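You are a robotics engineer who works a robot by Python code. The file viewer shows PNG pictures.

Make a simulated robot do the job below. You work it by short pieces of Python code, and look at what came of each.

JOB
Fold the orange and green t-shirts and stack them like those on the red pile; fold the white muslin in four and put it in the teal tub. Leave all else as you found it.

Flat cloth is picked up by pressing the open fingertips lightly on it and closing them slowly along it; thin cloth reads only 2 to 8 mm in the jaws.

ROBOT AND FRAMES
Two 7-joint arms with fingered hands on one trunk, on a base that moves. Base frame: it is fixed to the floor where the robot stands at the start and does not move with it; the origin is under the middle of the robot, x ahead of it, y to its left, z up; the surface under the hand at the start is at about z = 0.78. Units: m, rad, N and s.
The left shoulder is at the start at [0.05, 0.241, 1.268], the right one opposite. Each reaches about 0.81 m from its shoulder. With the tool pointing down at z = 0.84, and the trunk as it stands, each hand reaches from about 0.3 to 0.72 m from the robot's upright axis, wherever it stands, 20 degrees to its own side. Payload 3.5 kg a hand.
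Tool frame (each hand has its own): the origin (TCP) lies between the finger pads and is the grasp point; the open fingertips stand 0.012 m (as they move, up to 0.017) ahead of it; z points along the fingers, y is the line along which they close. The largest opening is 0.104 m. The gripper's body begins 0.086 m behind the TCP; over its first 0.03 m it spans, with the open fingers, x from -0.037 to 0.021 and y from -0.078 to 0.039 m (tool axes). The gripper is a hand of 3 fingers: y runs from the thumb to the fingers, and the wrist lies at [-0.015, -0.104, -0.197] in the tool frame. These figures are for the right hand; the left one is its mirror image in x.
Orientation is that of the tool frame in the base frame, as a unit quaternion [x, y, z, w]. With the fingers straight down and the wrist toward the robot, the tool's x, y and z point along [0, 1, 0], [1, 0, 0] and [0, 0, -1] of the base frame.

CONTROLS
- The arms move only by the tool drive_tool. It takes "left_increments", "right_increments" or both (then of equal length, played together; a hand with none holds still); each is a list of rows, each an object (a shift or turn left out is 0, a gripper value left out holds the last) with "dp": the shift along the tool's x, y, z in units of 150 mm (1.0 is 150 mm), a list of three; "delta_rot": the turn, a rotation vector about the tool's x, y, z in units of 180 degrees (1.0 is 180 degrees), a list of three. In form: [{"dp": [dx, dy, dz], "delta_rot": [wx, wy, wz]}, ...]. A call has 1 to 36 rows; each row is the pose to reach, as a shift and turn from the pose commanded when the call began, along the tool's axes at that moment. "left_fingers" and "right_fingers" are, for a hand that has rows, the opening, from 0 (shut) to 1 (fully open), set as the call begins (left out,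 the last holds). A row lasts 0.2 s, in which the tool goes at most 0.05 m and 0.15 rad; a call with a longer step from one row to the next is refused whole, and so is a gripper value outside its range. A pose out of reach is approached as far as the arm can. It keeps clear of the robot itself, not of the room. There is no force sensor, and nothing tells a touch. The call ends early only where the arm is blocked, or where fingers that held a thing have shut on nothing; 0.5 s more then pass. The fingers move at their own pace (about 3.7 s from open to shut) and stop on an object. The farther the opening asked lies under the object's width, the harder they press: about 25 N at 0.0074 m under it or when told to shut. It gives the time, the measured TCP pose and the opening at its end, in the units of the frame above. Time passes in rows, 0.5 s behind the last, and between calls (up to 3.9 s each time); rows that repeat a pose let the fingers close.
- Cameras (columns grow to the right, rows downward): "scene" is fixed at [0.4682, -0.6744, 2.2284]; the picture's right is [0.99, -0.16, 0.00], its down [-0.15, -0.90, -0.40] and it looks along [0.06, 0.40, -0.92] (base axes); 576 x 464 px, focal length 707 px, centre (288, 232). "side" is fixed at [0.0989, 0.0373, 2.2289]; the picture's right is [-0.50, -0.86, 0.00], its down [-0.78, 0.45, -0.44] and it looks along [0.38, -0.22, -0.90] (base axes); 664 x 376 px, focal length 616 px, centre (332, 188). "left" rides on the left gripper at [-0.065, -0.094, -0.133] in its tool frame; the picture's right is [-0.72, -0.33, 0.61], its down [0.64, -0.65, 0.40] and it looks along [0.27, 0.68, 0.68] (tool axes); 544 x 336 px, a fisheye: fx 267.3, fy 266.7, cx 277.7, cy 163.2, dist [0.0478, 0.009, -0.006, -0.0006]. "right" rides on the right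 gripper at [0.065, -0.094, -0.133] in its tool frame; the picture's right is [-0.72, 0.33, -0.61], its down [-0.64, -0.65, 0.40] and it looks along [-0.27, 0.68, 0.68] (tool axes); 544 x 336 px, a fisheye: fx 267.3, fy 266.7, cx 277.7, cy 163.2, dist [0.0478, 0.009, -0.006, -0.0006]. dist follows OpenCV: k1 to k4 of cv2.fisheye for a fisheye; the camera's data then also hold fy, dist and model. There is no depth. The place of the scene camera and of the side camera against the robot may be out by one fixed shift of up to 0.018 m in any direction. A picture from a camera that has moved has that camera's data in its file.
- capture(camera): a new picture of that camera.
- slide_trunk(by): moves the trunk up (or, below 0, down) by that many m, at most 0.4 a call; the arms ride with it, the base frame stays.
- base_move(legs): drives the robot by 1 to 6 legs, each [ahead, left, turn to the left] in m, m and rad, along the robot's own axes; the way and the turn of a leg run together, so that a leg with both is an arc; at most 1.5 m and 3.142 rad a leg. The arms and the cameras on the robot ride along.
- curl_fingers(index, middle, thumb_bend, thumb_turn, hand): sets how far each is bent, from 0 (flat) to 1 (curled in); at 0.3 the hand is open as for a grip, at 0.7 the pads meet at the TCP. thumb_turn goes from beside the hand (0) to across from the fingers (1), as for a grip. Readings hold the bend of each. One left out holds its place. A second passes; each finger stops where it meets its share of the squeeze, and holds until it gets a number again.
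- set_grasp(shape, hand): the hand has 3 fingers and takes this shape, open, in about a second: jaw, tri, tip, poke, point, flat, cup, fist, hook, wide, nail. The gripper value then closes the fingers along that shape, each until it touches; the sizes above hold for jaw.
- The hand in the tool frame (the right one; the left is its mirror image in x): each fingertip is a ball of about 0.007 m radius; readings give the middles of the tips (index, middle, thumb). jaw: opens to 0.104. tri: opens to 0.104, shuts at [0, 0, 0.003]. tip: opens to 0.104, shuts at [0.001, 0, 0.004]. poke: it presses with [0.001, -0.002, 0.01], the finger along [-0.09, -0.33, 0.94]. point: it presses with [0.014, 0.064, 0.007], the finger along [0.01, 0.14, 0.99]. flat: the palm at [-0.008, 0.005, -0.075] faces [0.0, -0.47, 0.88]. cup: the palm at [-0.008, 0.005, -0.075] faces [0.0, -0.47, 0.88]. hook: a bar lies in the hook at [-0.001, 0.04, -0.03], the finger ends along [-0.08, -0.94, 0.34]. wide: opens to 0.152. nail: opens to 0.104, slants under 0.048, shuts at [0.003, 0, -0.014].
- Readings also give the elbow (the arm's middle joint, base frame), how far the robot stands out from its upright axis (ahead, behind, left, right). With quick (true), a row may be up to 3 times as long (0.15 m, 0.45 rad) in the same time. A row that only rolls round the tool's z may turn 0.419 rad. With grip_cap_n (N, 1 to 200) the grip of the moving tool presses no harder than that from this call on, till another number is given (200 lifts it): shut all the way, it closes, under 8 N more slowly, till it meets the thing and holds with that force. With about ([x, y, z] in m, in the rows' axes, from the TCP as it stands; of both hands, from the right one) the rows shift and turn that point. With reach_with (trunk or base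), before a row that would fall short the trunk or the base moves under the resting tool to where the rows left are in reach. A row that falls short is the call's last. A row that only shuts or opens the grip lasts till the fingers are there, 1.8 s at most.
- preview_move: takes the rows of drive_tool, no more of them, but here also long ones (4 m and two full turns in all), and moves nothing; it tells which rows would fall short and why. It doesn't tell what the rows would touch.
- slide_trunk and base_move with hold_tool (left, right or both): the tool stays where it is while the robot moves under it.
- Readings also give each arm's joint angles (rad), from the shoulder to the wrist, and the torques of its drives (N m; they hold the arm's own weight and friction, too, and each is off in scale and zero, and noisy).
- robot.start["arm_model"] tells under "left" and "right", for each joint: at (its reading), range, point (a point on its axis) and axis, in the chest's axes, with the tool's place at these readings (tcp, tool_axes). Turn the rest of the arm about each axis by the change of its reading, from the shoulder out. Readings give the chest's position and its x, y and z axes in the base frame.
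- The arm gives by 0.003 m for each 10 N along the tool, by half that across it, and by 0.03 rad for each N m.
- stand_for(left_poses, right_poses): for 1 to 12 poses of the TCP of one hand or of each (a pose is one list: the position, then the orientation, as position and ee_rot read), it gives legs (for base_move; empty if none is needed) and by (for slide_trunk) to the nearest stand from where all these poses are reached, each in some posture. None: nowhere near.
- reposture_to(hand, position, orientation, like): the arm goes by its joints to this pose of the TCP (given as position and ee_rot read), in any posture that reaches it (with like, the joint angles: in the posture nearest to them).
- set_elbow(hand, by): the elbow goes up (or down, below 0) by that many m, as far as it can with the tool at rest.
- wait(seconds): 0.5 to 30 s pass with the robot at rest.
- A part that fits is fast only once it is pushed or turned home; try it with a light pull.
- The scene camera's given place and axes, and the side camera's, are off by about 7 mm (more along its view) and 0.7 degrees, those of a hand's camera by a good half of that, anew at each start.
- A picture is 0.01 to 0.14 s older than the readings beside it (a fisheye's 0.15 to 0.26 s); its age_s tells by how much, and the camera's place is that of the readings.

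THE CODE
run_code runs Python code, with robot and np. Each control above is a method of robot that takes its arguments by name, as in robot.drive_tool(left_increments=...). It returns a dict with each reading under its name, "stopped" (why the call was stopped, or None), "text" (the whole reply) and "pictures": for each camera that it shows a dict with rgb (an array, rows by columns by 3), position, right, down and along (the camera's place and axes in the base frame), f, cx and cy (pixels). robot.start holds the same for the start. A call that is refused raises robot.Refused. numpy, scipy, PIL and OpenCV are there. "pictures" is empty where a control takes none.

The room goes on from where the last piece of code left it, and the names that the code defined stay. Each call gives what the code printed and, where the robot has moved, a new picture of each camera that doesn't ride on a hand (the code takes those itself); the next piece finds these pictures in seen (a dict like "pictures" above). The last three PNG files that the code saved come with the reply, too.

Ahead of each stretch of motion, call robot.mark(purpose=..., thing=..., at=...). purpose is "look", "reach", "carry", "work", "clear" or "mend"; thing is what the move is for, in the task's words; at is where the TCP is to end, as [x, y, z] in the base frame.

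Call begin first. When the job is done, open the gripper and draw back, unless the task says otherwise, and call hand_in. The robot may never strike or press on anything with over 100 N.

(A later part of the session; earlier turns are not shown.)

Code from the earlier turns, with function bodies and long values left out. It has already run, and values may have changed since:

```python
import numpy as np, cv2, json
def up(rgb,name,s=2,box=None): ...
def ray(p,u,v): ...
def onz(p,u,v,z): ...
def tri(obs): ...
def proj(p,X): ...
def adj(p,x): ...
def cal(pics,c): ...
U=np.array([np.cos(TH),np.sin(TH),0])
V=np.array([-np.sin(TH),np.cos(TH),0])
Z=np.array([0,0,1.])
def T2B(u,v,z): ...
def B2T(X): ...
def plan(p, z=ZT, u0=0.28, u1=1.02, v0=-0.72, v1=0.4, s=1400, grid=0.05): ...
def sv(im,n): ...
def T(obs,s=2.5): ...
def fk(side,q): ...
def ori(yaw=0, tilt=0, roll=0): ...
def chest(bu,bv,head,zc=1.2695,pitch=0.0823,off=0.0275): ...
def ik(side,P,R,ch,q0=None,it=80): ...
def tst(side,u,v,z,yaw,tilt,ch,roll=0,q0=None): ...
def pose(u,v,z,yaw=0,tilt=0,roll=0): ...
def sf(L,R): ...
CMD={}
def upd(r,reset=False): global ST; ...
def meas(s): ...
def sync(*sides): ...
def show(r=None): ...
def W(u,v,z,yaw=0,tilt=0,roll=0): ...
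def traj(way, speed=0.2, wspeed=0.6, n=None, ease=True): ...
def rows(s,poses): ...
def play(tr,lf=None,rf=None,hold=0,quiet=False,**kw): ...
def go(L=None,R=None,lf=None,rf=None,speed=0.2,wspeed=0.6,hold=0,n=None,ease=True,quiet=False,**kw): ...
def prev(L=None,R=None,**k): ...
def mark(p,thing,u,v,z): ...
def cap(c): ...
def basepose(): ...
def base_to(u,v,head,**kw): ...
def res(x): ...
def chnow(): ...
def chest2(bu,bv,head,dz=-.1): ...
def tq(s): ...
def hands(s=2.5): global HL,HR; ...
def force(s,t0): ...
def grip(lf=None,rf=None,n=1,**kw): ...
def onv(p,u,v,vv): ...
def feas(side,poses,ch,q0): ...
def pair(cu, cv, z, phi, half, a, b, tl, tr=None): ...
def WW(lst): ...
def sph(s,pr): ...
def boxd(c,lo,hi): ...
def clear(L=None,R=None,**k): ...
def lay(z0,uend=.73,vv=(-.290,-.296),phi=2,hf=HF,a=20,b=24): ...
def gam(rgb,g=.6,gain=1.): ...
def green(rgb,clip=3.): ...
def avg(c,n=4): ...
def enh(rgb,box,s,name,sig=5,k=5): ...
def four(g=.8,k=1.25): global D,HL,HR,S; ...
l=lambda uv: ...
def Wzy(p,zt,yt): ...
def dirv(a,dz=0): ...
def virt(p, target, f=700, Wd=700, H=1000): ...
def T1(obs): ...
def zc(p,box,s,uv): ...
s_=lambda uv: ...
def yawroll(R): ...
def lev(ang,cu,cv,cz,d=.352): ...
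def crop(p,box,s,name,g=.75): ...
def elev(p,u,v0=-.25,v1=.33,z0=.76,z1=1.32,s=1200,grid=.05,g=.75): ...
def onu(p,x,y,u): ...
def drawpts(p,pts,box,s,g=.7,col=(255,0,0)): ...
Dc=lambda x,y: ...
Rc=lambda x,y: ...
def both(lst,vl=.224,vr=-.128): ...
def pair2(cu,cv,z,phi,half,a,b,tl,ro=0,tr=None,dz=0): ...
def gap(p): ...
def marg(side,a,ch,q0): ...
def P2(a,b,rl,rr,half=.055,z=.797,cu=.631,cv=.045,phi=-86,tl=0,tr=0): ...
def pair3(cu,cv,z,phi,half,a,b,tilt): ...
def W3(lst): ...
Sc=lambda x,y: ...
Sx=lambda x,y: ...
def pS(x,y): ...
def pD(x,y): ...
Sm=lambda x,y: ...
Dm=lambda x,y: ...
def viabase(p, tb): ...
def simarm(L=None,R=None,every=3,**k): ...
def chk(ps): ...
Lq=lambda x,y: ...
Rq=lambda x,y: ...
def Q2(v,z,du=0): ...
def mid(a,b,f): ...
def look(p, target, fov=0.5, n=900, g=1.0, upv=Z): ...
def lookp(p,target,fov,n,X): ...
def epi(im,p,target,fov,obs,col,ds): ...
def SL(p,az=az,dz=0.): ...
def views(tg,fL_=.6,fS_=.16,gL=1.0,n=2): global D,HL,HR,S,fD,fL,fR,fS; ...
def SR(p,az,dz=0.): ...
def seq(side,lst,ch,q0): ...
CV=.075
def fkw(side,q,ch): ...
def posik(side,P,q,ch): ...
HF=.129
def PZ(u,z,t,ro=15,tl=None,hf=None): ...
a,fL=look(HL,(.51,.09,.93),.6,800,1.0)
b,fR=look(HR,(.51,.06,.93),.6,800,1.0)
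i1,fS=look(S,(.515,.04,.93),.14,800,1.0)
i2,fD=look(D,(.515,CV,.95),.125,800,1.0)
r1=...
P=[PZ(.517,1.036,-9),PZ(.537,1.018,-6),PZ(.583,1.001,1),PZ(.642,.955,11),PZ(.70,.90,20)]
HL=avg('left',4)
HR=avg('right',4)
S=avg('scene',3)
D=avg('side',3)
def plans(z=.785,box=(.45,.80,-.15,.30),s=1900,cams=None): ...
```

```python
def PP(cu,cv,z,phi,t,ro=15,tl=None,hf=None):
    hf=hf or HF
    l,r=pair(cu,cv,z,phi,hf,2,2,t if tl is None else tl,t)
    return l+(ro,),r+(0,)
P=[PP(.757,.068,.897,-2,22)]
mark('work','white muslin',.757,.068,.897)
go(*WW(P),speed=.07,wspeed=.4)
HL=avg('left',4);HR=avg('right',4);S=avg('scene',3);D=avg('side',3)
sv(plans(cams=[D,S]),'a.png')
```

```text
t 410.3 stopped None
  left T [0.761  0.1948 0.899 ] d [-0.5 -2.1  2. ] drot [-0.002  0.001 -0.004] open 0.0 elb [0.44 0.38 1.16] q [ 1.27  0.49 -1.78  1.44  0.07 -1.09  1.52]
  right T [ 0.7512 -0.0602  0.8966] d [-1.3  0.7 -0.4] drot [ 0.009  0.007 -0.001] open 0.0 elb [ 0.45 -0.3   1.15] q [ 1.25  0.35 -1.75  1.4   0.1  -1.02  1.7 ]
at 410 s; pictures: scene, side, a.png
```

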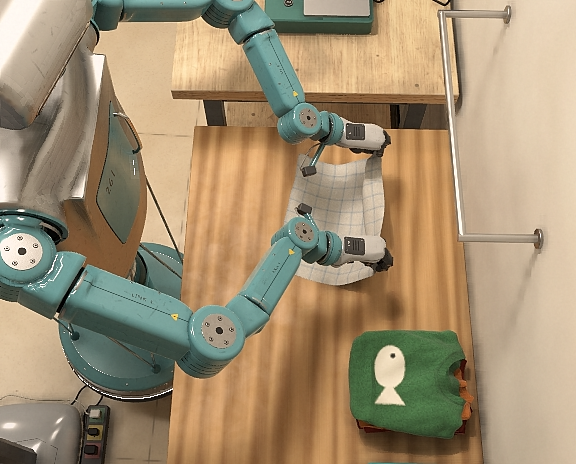

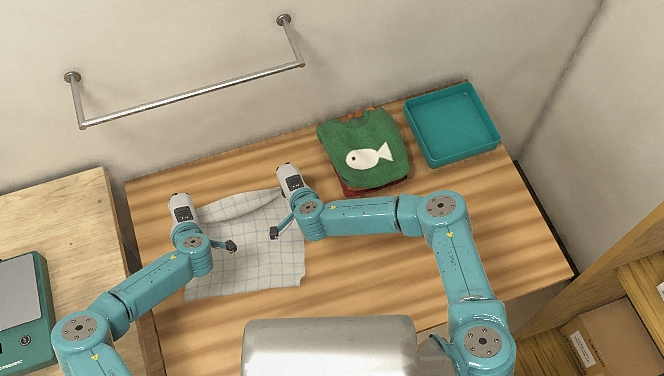

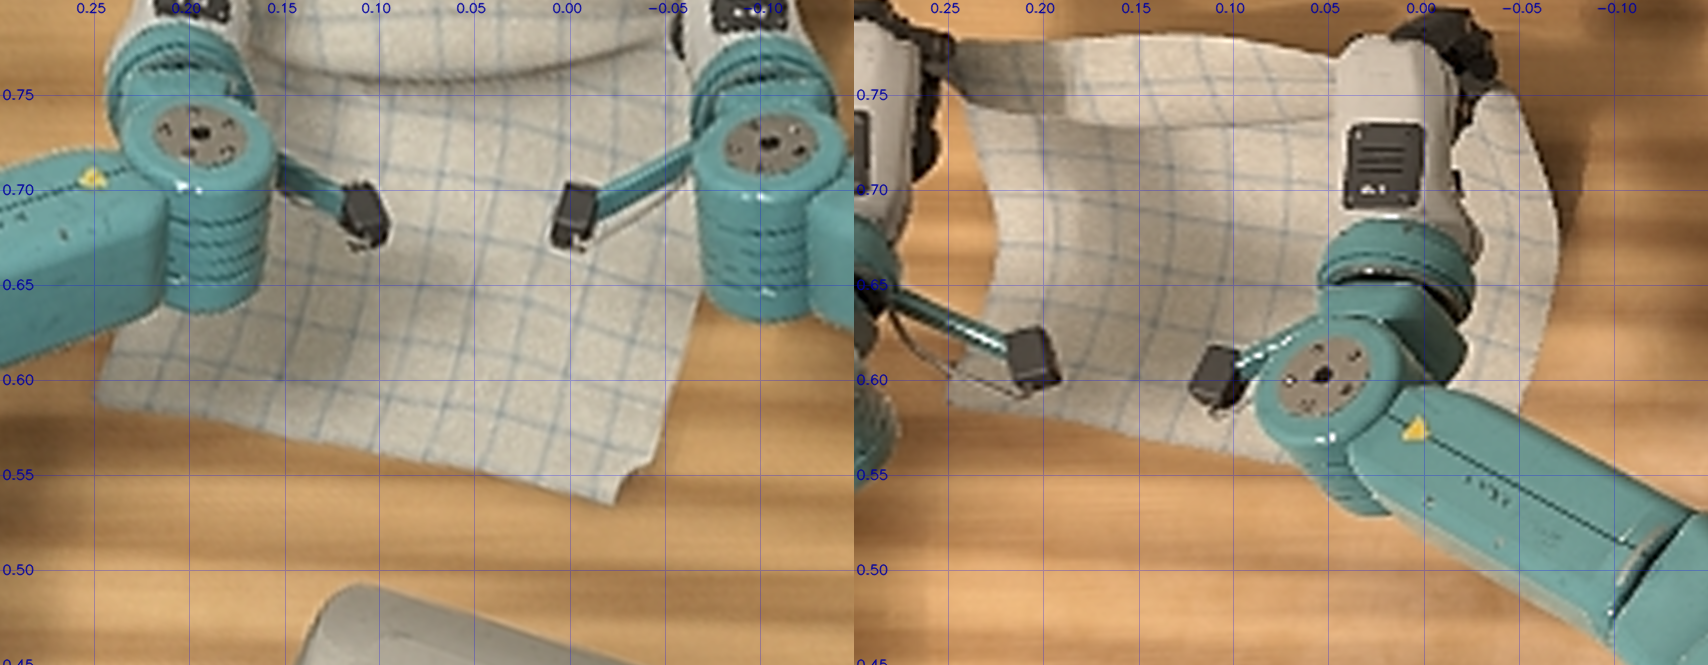

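```python
four(1,1)
S=avg('scene',6);i1,fS=look(S,(.68,.07,.83),.125,1200,1.1);sv(i1,'c.png')
```

```text
at 410 s; pictures: a.png, b.png, c.png
```

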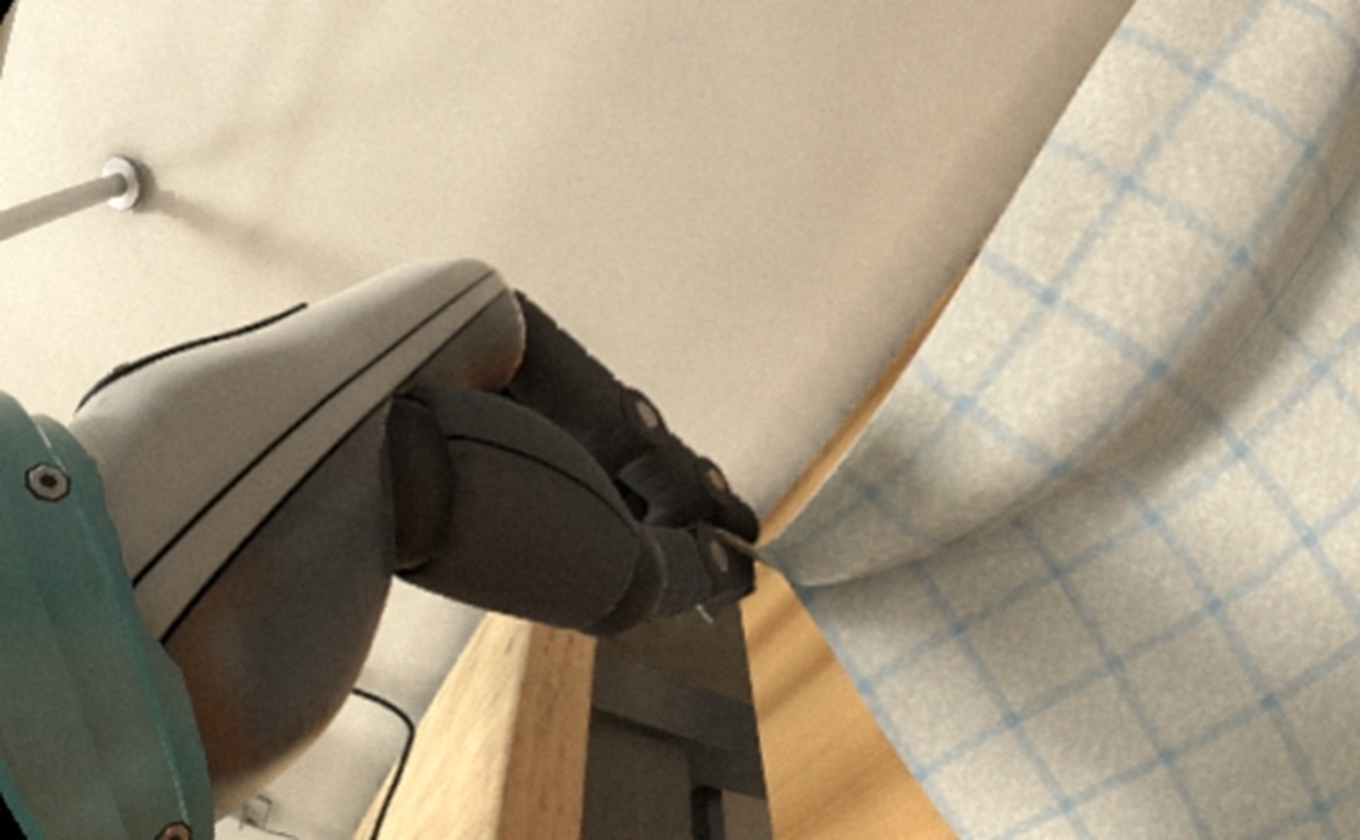

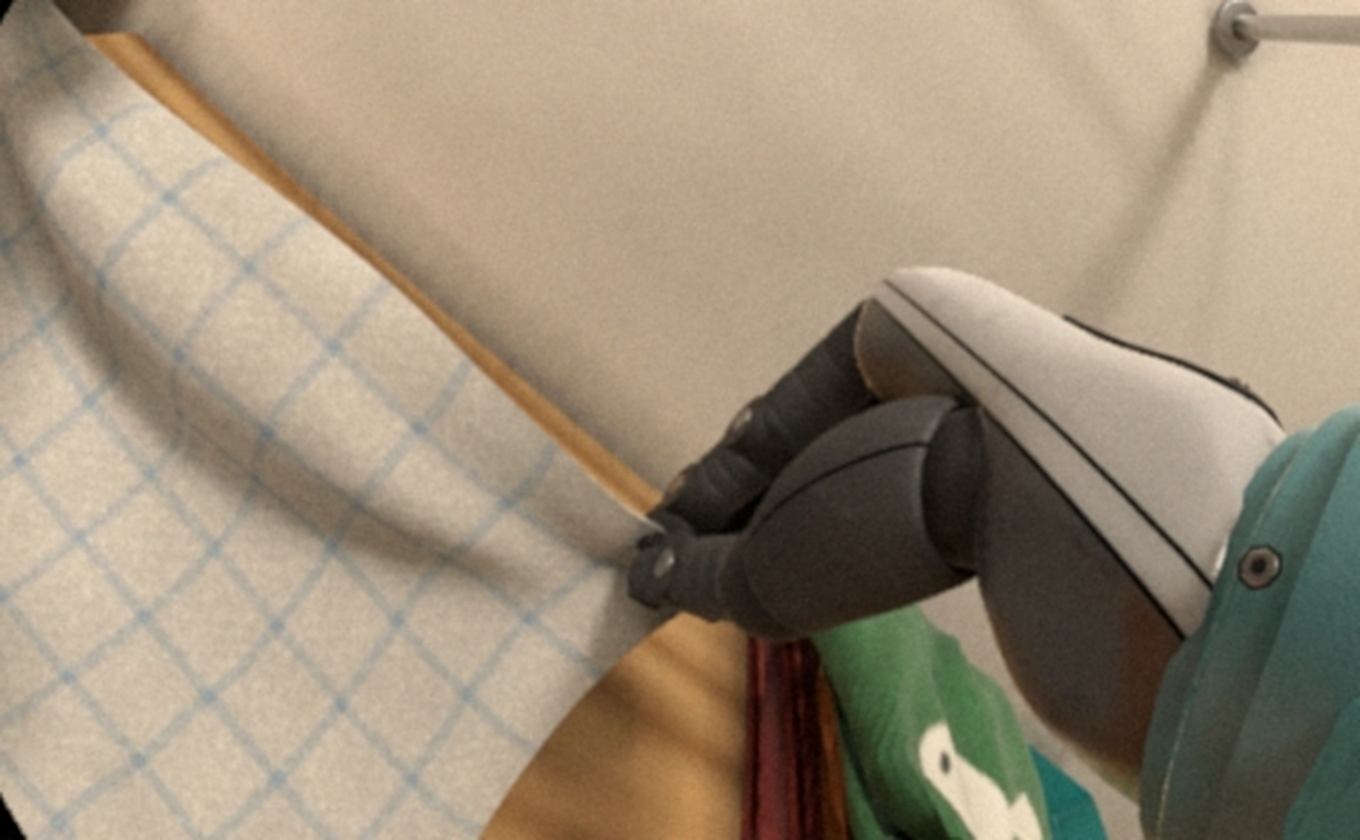

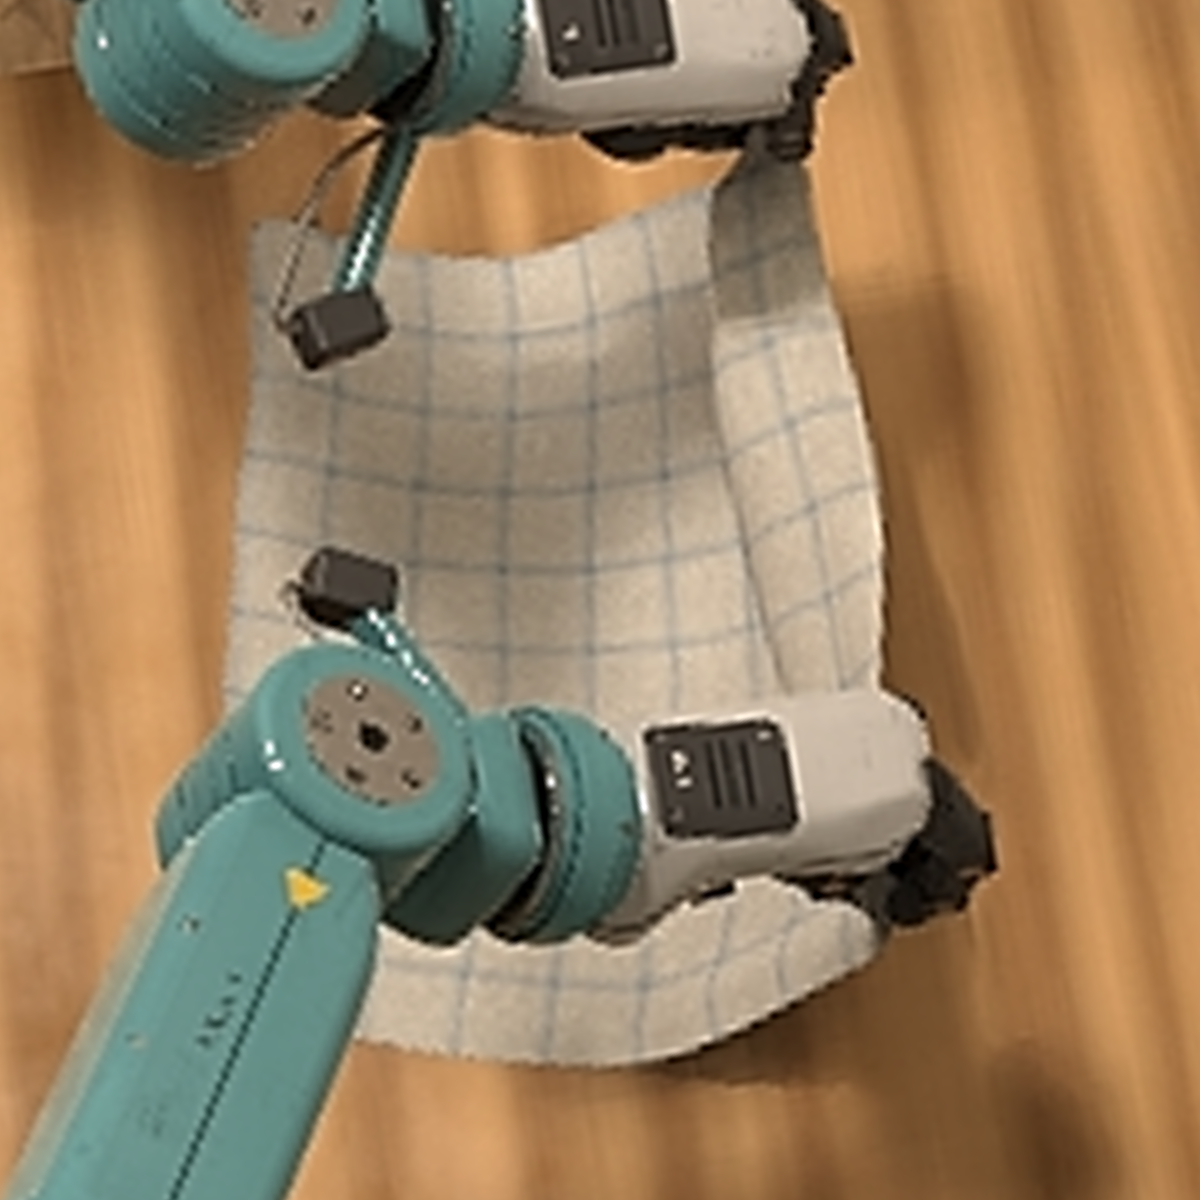

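```python
e0=np.array([.560,.104]);ax=np.array([np.cos(np.radians(-11.5)),np.sin(np.radians(-11.5))]);nx=np.array([-ax[1],ax[0]])
def AN(X): X=np.array(X)[:2]-e0;return np.array([X@ax,X@nx])
def hit(p,x,y,z):
    o,d=ray(p,x,y);return B2T(o+d*(z-o[2])/d[2])
for nm,xy in[('r7',(58,825)),('r6',(138,761)),('r6',(68,678)),('r5',(278,776)),('r5',(145,617)),('r5',(18,460)),('r4',(90,400))]:
    print(nm,[AN(hit(HR,xy[0]/2.5-.5,xy[1]/2.5-.5,z)).round(3).tolist() for z in(.785,.80,.82)])
for xy in[(1320,808),(1270,703),(1165,755),(1213,606),(1308,538),(1150,520),(1240,445)]:
    print('L',xy,[AN(hit(HL,xy[0]/2.5-.5,xy[1]/2.5-.5,z)).round(3).tolist() for z in(.785,.80,.82)])
HL=avg('left',6);HR=avg('right',6)
a,fL=look(HL,(.72,.12,.85),.7,900,1.2);b,fR=look(HR,(.72,.03,.85),.7,900,1.2);sv(np.hstack([a,b]),'a.png')
```

```text
r7 [[0.093, -0.061], [0.091, -0.062], [0.089, -0.065]]
r6 [[0.121, -0.062], [0.117, -0.064], [0.112, -0.066]]
r6 [[0.121, -0.033], [0.118, -0.037], [0.112, -0.042]]
r5 [[0.148, -0.092], [0.142, -0.092], [0.135, -0.091]]
r5 [[0.152, -0.032], [0.146, -0.036], [0.137, -0.041]]
r5 [[0.148, 0.032], [0.142, 0.023], [0.134, 0.012]]
r4 [[0.182, 0.042], [0.174, 0.033], [0.163, 0.02]]
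L (1320, 808) [[0.092, 0.048], [0.089, 0.045], [0.086, 0.041]]
L (1270, 703) [[0.121, 0.049], [0.116, 0.046], [0.11, 0.042]]
L (1165, 755) [[0.122, 0.08], [0.117, 0.075], [0.111, 0.067]]
L (1213, 606) [[0.153, 0.052], [0.145, 0.049], [0.135, 0.045]]
L (1308, 538) [[0.152, 0.021], [0.145, 0.02], [0.135, 0.019]]
L (1150, 520) [[0.189, 0.057], [0.178, 0.053], [0.164, 0.048]]
L (1240, 445) [[0.189, 0.021], [0.179, 0.021], [0.165, 0.02]]
at 410 s; pictures: a.png
```

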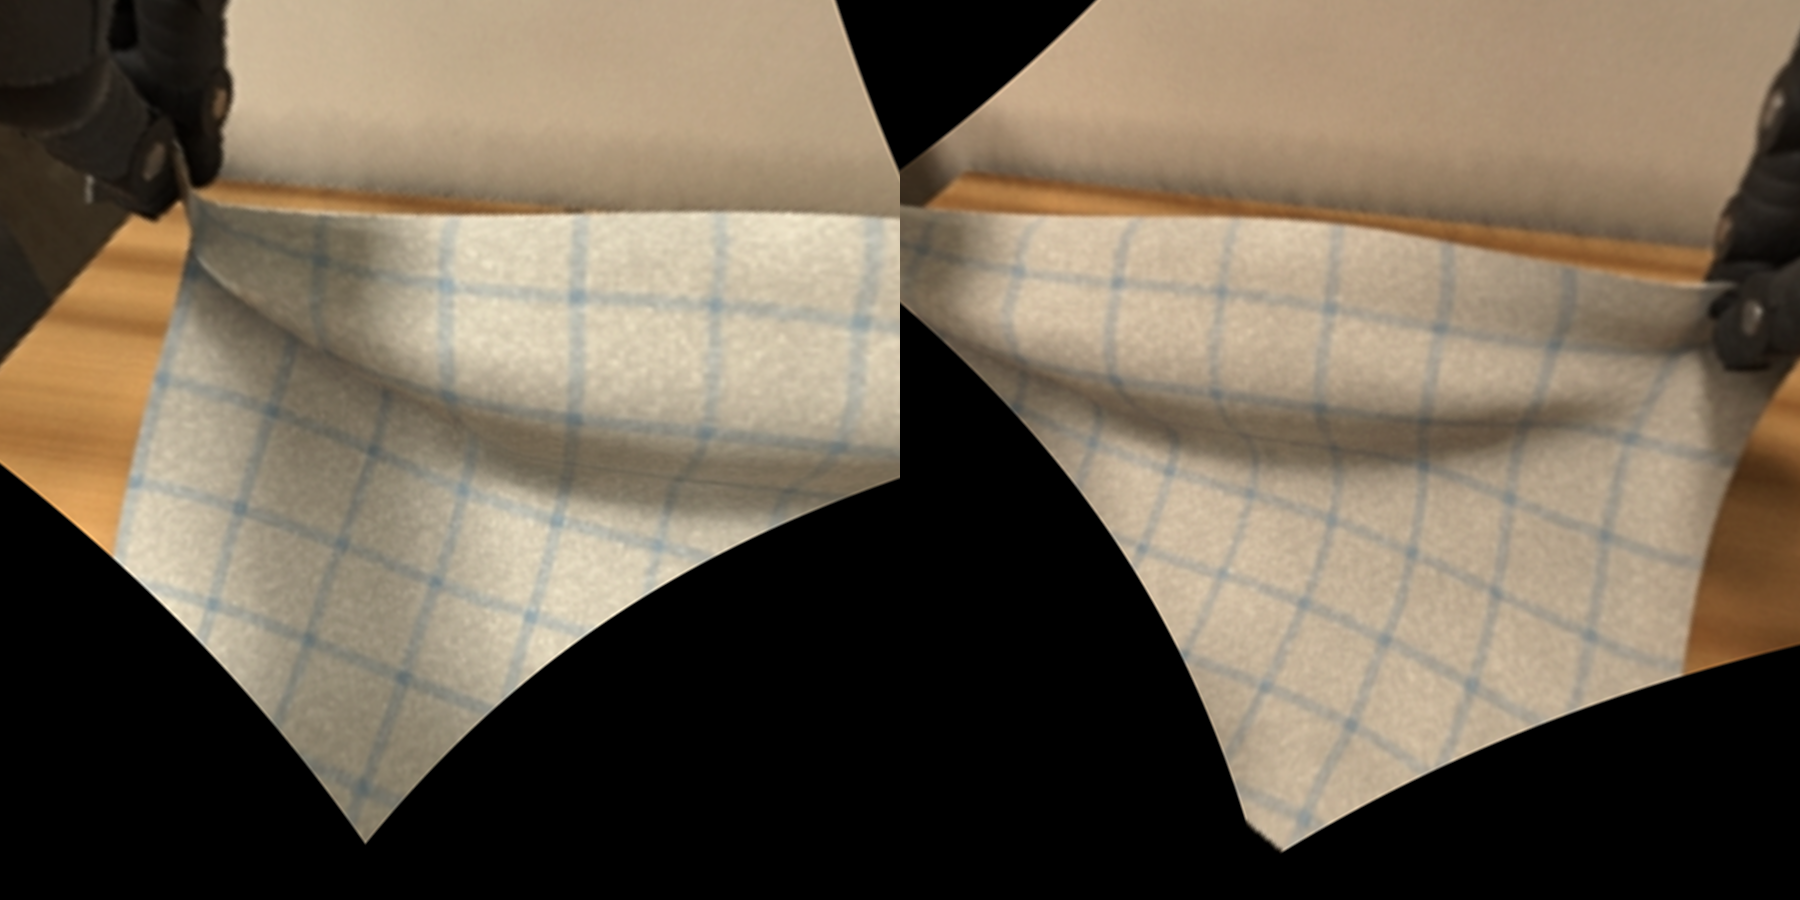

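```python
S=avg('scene',10);D=avg('side',6);HL=avg('left',10);HR=avg('right',8)
tg=(.745,.185,.89)
i1,fS=look(S,tg,.045,850,.8);a,fL=look(HL,tg,.3,850,.8);b,fR=look(HR,tg,.2,850,.8)
P_=CMD['left'][0]
for im,p,fv in((i1,S,.045),(a,HL,.3),(b,HR,.2)):
    q=lookp(p,tg,fv,850,np.array([P_,P_+T2B(.02,0,0),P_+T2B(0,.02,0),P_+T2B(0,0,-.02)])).astype(int)
    for k,c in((1,(255,0,0)),(2,(0,160,0)),(3,(0,0,255))):cv2.line(im,tuple(map(int,q[0])),tuple(map(int,q[k])),c,1)
sv(np.hstack([i1,a]),'a.png');sv(b,'b.png')
```

```text
at 410 s; pictures: a.png, b.png
```

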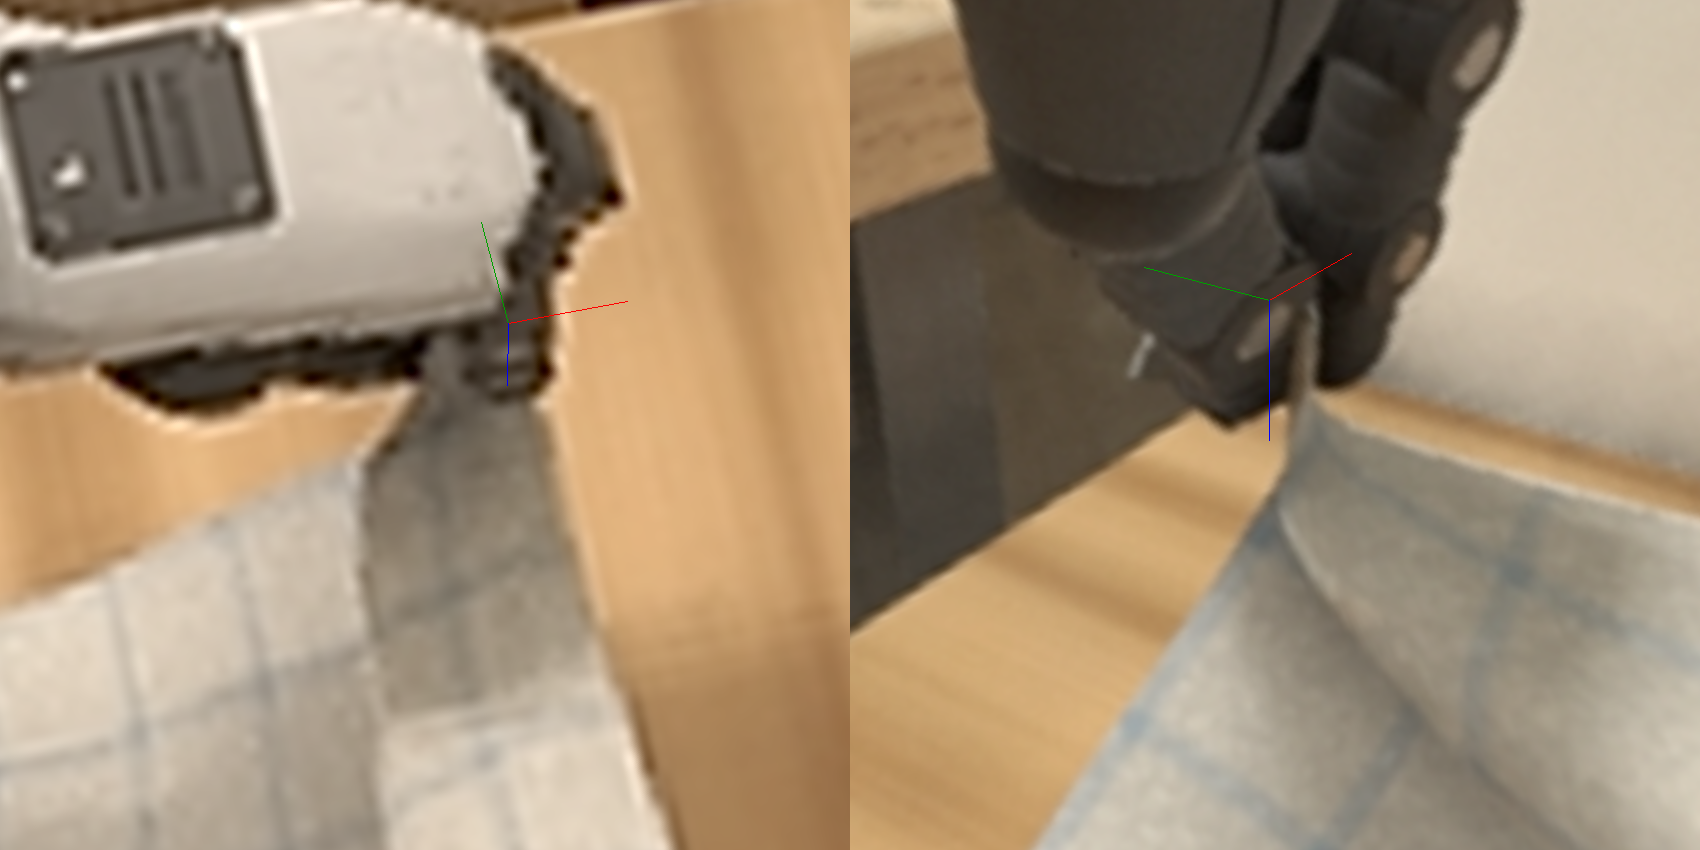

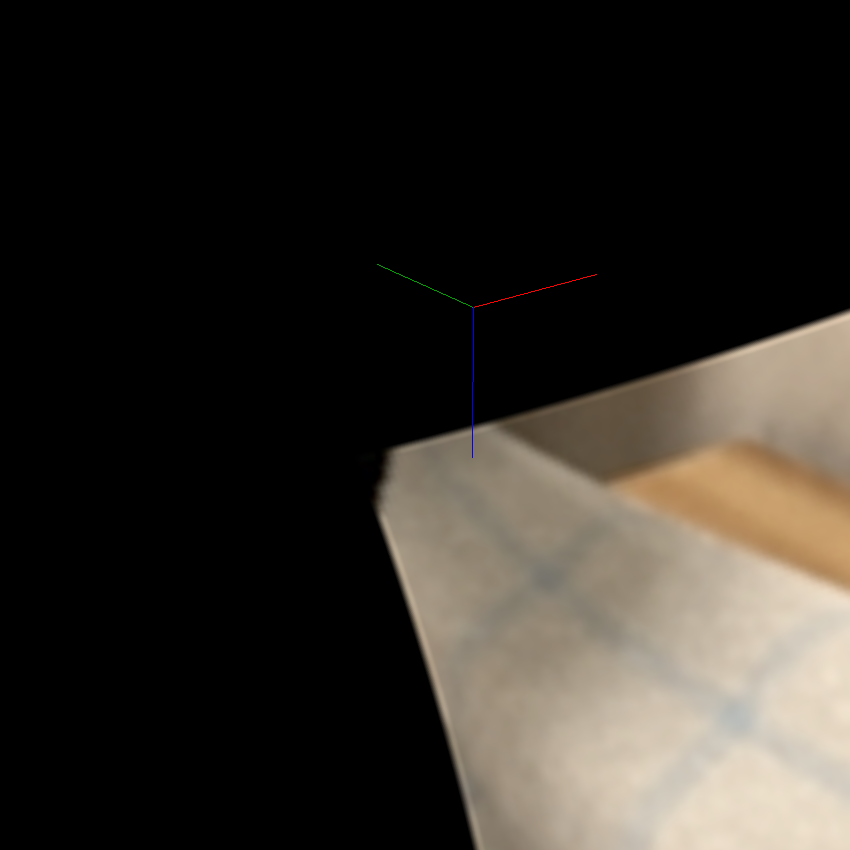

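```python
PH=-11.5
def PA(a,h,t,aL=None,hf=.127,n0=0.,yl=14,ro=15,tl=None):
    aL=a if aL is None else aL
    l=e0+ax*aL+nx*(n0+hf);r=e0+ax*a+nx*(n0-hf)
    return (l[0],l[1],.783+h,PH+yl,t if tl is None else tl,ro),(r[0],r[1],.783+h,PH+6,t,0)
P=[PA(.175,.116,22,aL=.158,hf=.128,n0=.003,yl=16),PA(.13,.104,24,aL=.126,n0=.001,yl=22),PA(.085,.06,28,aL=.083,yl=26,tl=26)]
Pf=[PA(.05,.031,33,aL=.046,yl=26,tl=27),PA(.031,.018,36,aL=.025,yl=26,tl=28)]
print(np.round(P[-1][0],3),np.round(P[-1][1],3),np.round(Pf[-1][0],3),np.round(Pf[-1][1],3))
Lp,Rp=WW(P+Pf);simarm(Lp,Rp,every=3);clear(Lp,Rp);prev(Lp,Rp)
```

```text
[ 0.667  0.212  0.843 14.5   26.    15.   ] [ 0.618 -0.037  0.843 -5.5   28.     0.   ] [ 0.61   0.223  0.801 14.5   28.    15.   ] [ 0.565 -0.027  0.801 -5.5   36.     0.   ]
left 0.0 [ 1.02  0.47 -1.52  1.56 -0.11 -1.46  1.51] elb [0.41 0.37 1.1 ] wr [0.54 0.14 1.02]
left 0.0 [ 0.63  0.47 -1.38  1.59 -0.49 -1.52  1.59] elb [0.34 0.37 1.03] wr [0.46 0.14 0.94]
left 0.0 [ 0.54  0.48 -1.31  1.6  -0.58 -1.5   1.58] elb [0.31 0.37 1.02] wr [0.44 0.14 0.92]
right 0.0 [ 0.95  0.38 -1.54  1.7  -0.19 -1.4   1.63] elb [ 0.41 -0.31  1.08] wr [ 0.49 -0.04  1.02]
right 0.0 [ 0.5   0.3  -1.44  1.58 -0.8  -1.37  1.72] elb [ 0.31 -0.28  1.  ] wr [ 0.38 -0.03  0.92]
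right 0.0 [ 0.4   0.27 -1.39  1.54 -0.94 -1.34  1.74] elb [ 0.28 -0.28  0.99] wr [ 0.36 -0.02  0.9 ]
7 {'hands': (0.032, 1)}
7 rows: every row is in reach
left fingertips at the last pose, as now bent (base frame): [[0.646, 0.105, 0.799], [0.638, 0.121, 0.8], [0.637, 0.111, 0.796]]
right fingertips at the last pose, as now bent (base frame): [[0.554, -0.125, 0.799], [0.55, -0.139, 0.799], [0.545, -0.128, 0.793]]
at 410 s; pictures: scene, side
```

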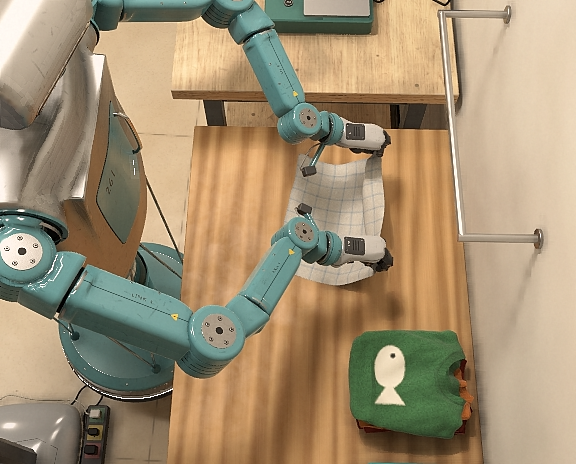

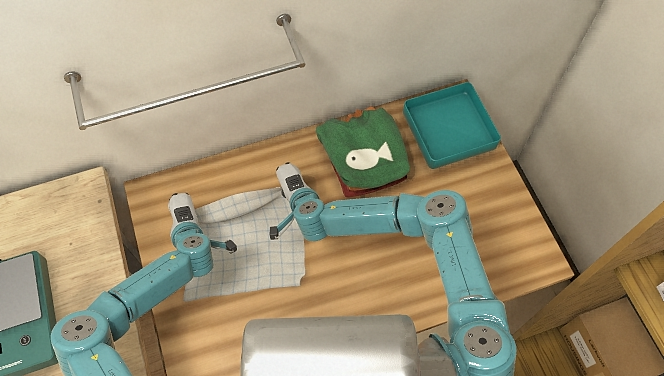

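```python
mark('work','white muslin',.588,.098,.801)
go(*WW(P),speed=.075,wspeed=.4)
HL=avg('left',4);HR=avg('right',4);S=avg('scene',4);D=avg('side',3)
sv(plans(cams=[D,S],z=.79),'a.png')
a,fL=look(HL,(.66,.14,.81),.7,900,1.1);b,fR=look(HR,(.63,.04,.81),.7,900,1.1);sv(np.hstack([a,b]),'b.png')
```

```text
t 413.2 stopped None
  left T [0.6666 0.2114 0.8442] d [-0.1 -0.5  1.2] drot [ 0.003  0.001 -0.004] open 0.0 elb [0.42 0.36 1.1 ] q [ 1.06  0.44 -1.79  1.56 -0.08 -1.58  1.8 ]
  right T [ 0.6176 -0.038   0.8431] d [-0.4 -0.6  0.1] drot [0.006 0.001 0.006] open 0.0 elb [ 0.42 -0.29  1.09] q [ 1.02  0.31 -1.88  1.67 -0.25 -1.52  1.96]
at 413 s; pictures: scene, side, a.png, b.png
```

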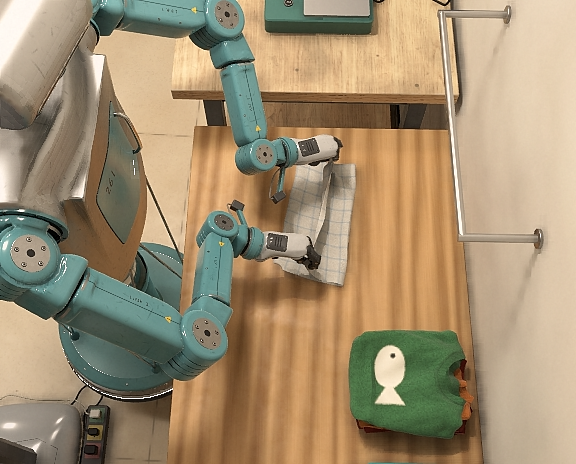

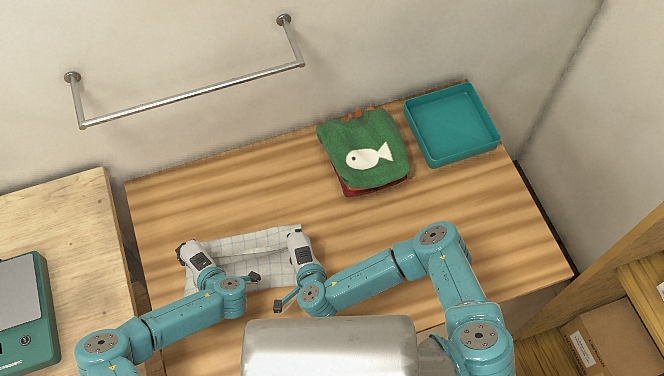

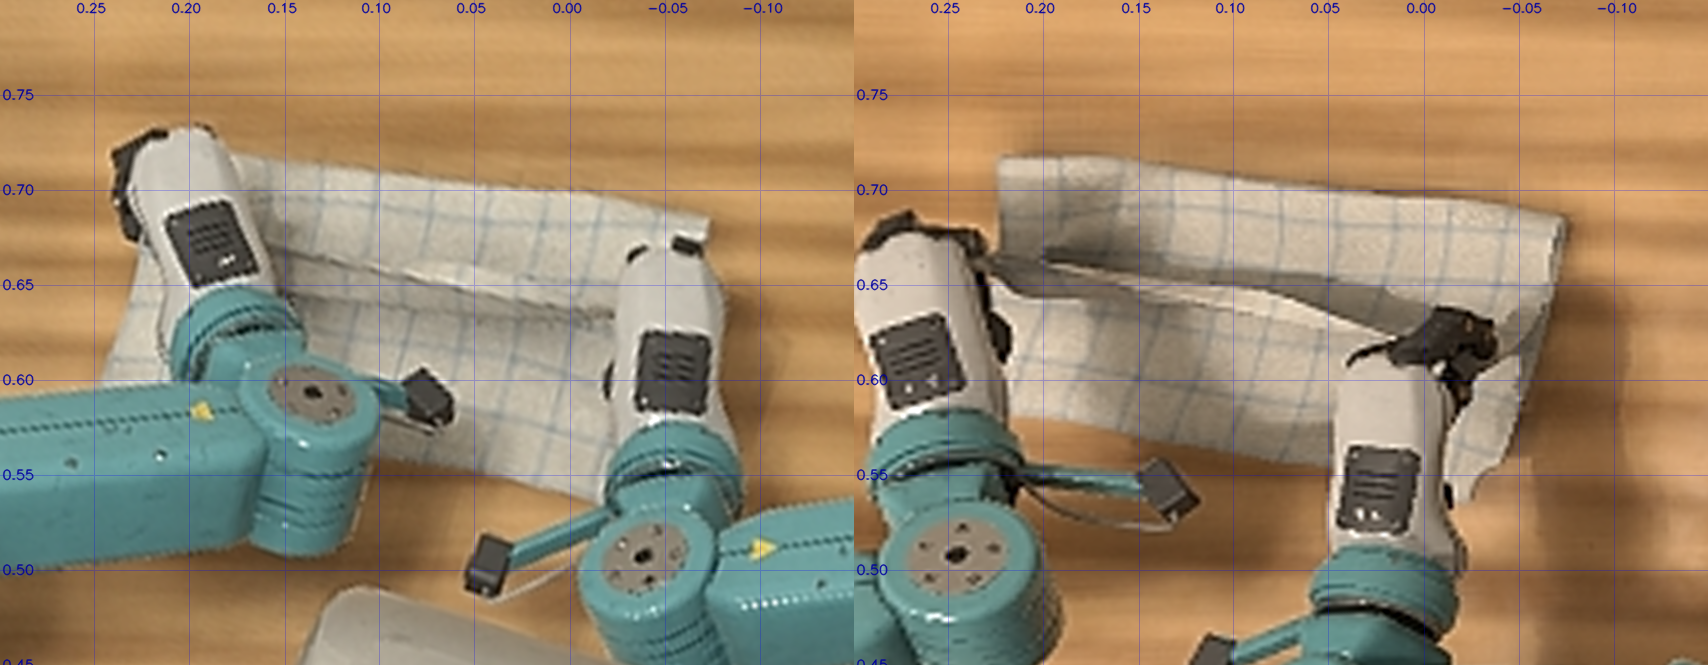

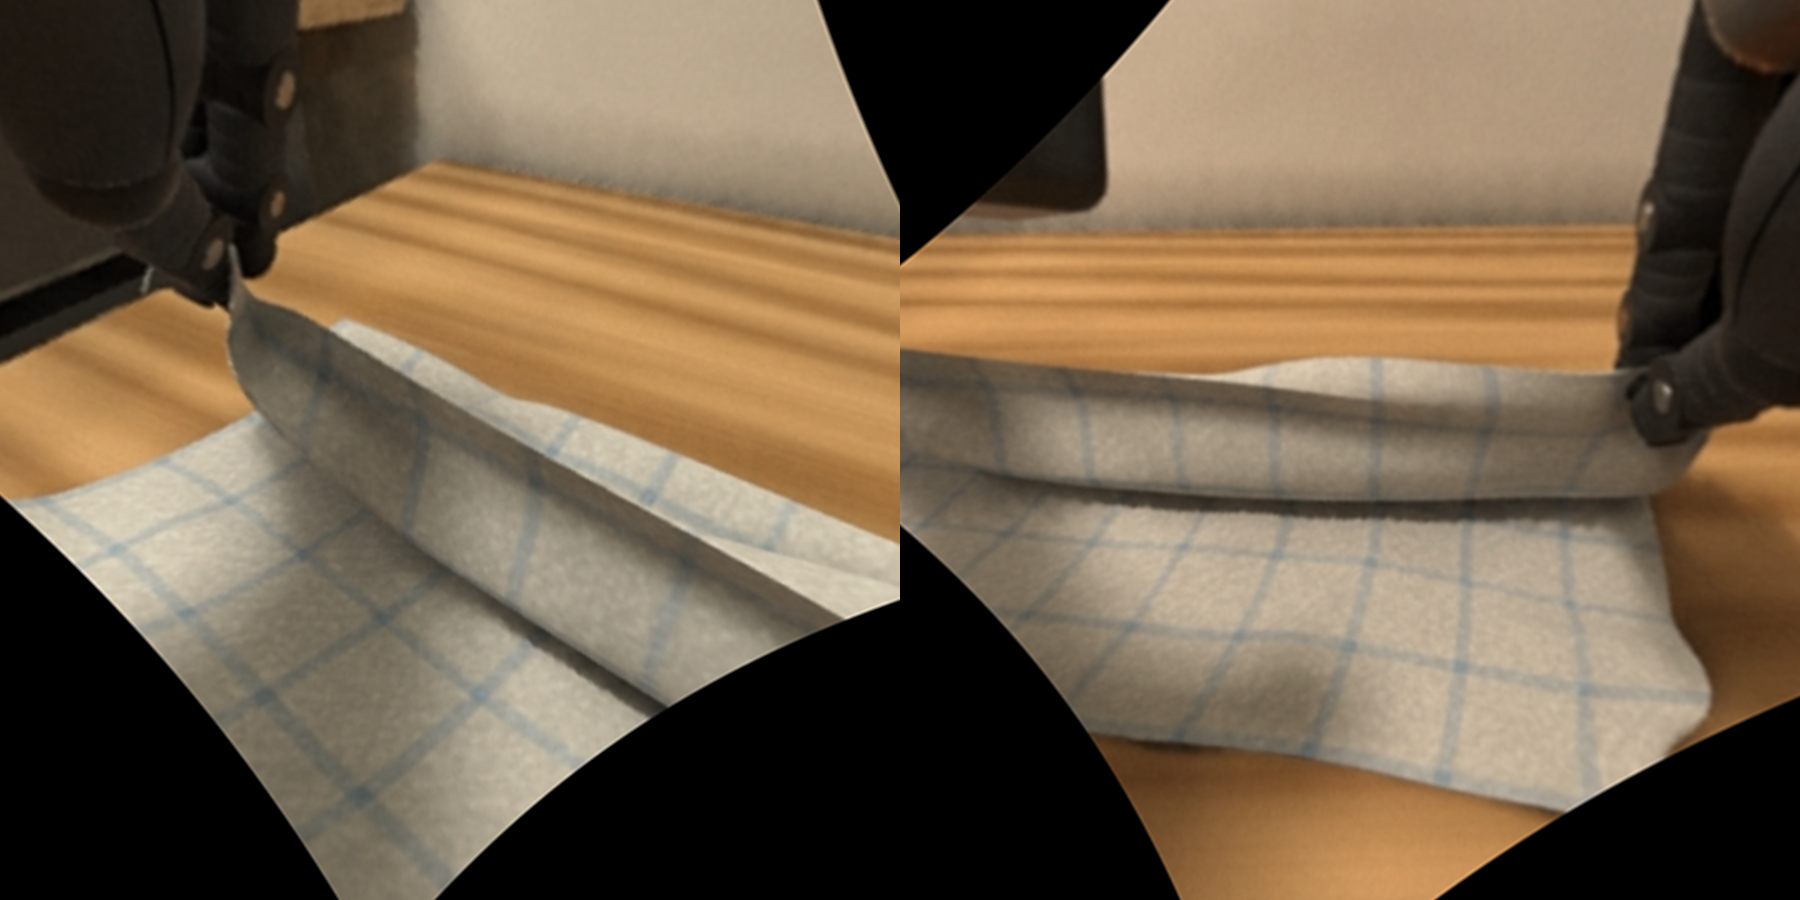

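```python
def planA(p,z,a0=-.04,a1=.2,n0=-.19,n1=.19,s=3500,g=1.3,step=.029):
    Wd=int((n1-n0)*s);H=int((a1-a0)*s)
    nn=n1-(np.arange(Wd)+.5)/s;aa=a1-(np.arange(H)+.5)/s
    A,N=np.meshgrid(aa,nn,indexing='ij');uv=e0+A[...,None]*ax+N[...,None]*nx
    X=uv[...,:1]*U+uv[...,1:]*V+z*Z
    q=proj(p,X.reshape(-1,3)).reshape(H,Wd,2).astype(np.float32)
    im=cv2.remap(np.ascontiguousarray(gam(p['rgb'],g,1)),q[...,0],q[...,1],cv2.INTER_CUBIC);ov=im.copy()
    for a in np.arange(0,a1,step):
        y=int((a1-a)*s);cv2.line(ov,(0,y),(Wd,y),(255,0,0),1);cv2.putText(im,'%.3f'%a,(2,y-2),0,.45,(160,0,0),1,cv2.LINE_AA)
    for n in(-.145,0,.145):
        x=int((n1-n)*s);cv2.line(ov,(x,0),(x,H),(255,0,0),1)
    return cv2.addWeighted(im,.7,ov,.3,0)
S=avg('scene',8);D=avg('side',8)
sv(np.vstack([planA(S,.795),planA(D,.795)]),'a.png')
```

```text
at 413 s; pictures: a.png
```

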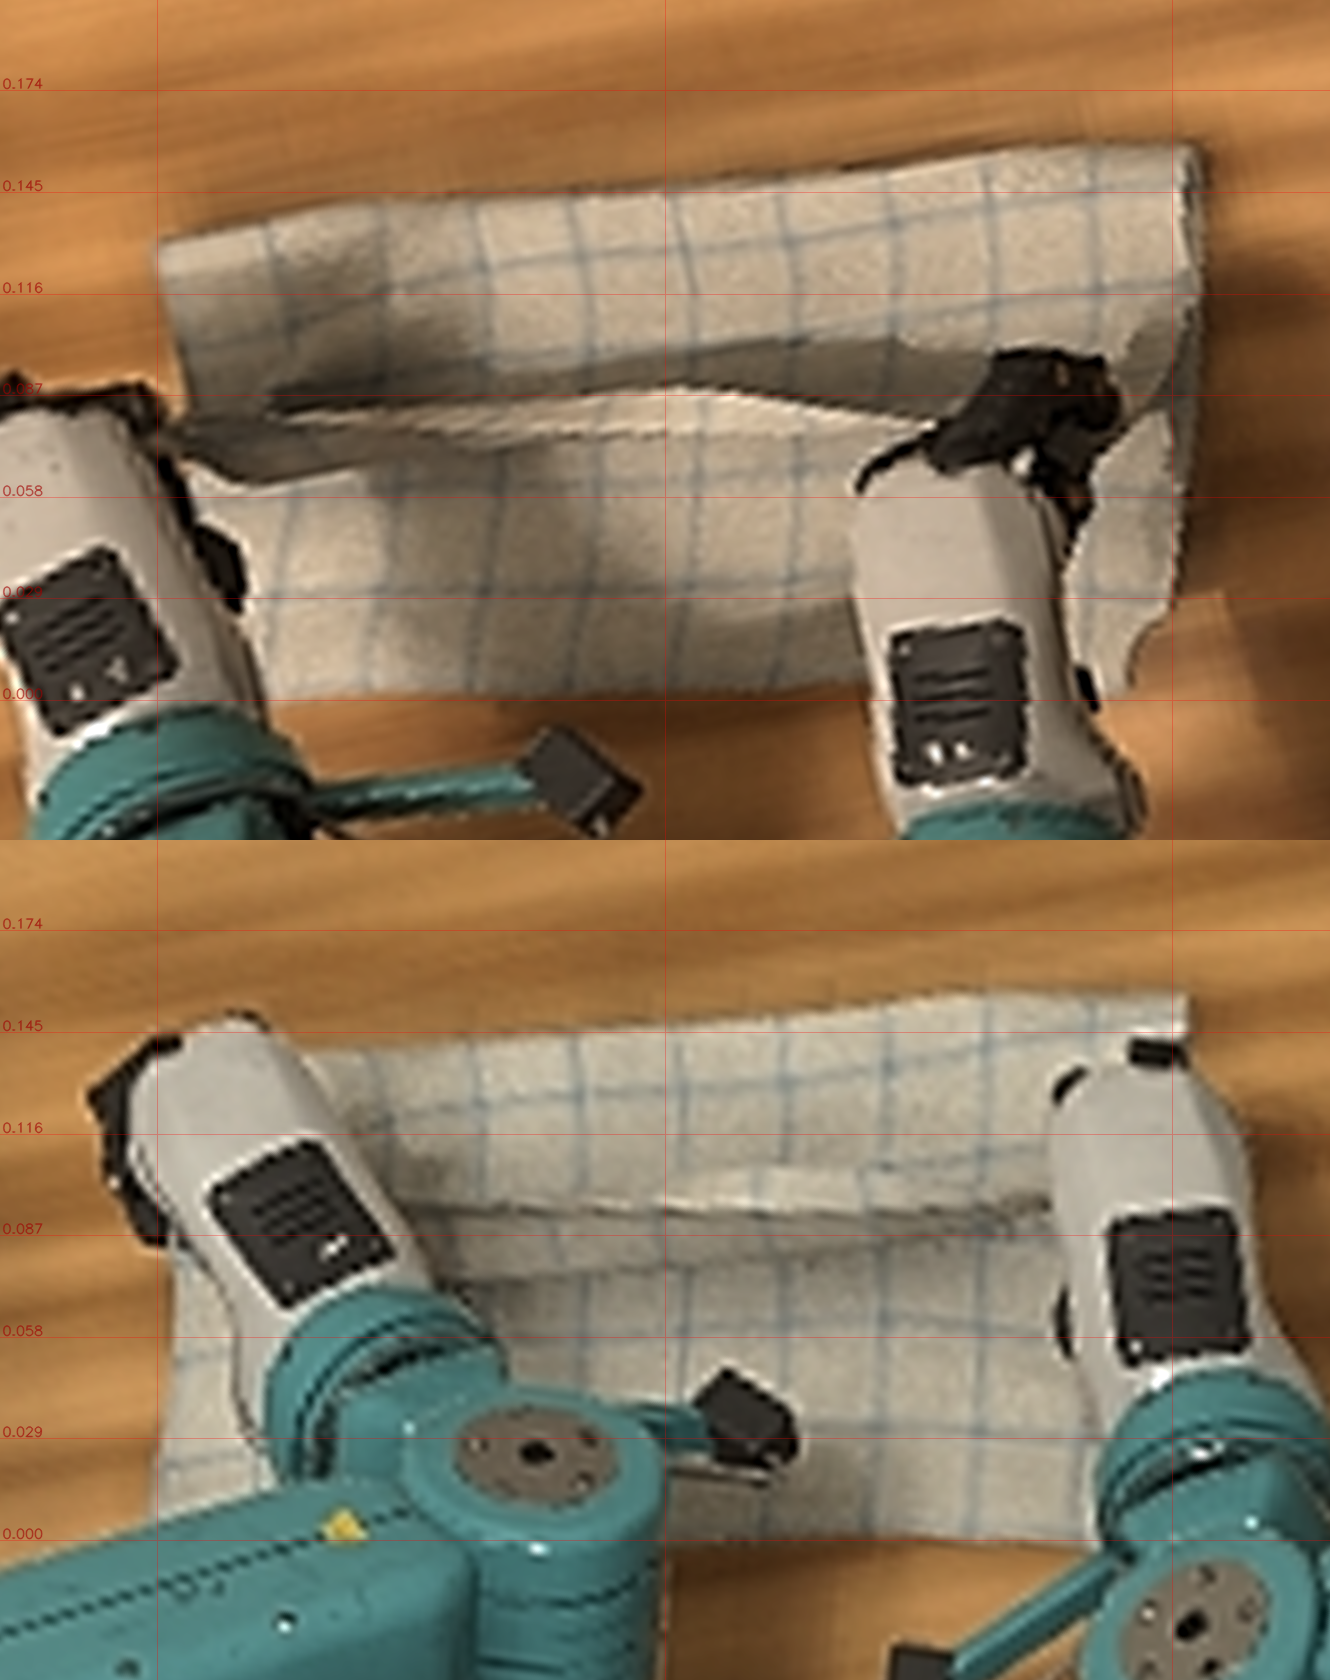

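```python
Pf=[PA(.048,.033,33,aL=.044,yl=26,tl=27,n0=-.001),PA(.029,.018,36,aL=.019,yl=24,tl=29,n0=-.001)]
go(*WW(Pf),speed=.06,wspeed=.4)
HL=avg('left',4);HR=avg('right',4);S=avg('scene',4);D=avg('side',4)
sv(np.vstack([planA(S,.79),planA(D,.79)]),'a.png')
a,fL=look(HL,(.61,.18,.79),.7,900,1.1);b,fR=look(HR,(.57,.01,.79),.7,900,1.1);sv(np.hstack([a,b]),'b.png')
```

```text
t 415.3 stopped None
  left T [0.6032 0.2221 0.8028] d [-0.5 -1.6  1.8] drot [-0.003  0.002 -0.003] open 0.0 elb [0.39 0.38 1.08] q [ 0.94  0.48 -1.9   1.63 -0.27 -1.66  1.94]
  right T [ 0.5624 -0.0275  0.8018] d [-0.5 -0.3  0.8] drot [ 0.004 -0.003  0.001] open 0.0 elb [ 0.38 -0.26  1.04] q [ 0.85  0.22 -2.    1.55 -0.49 -1.67  2.09]
at 415 s; pictures: scene, side, a.png, b.png
```

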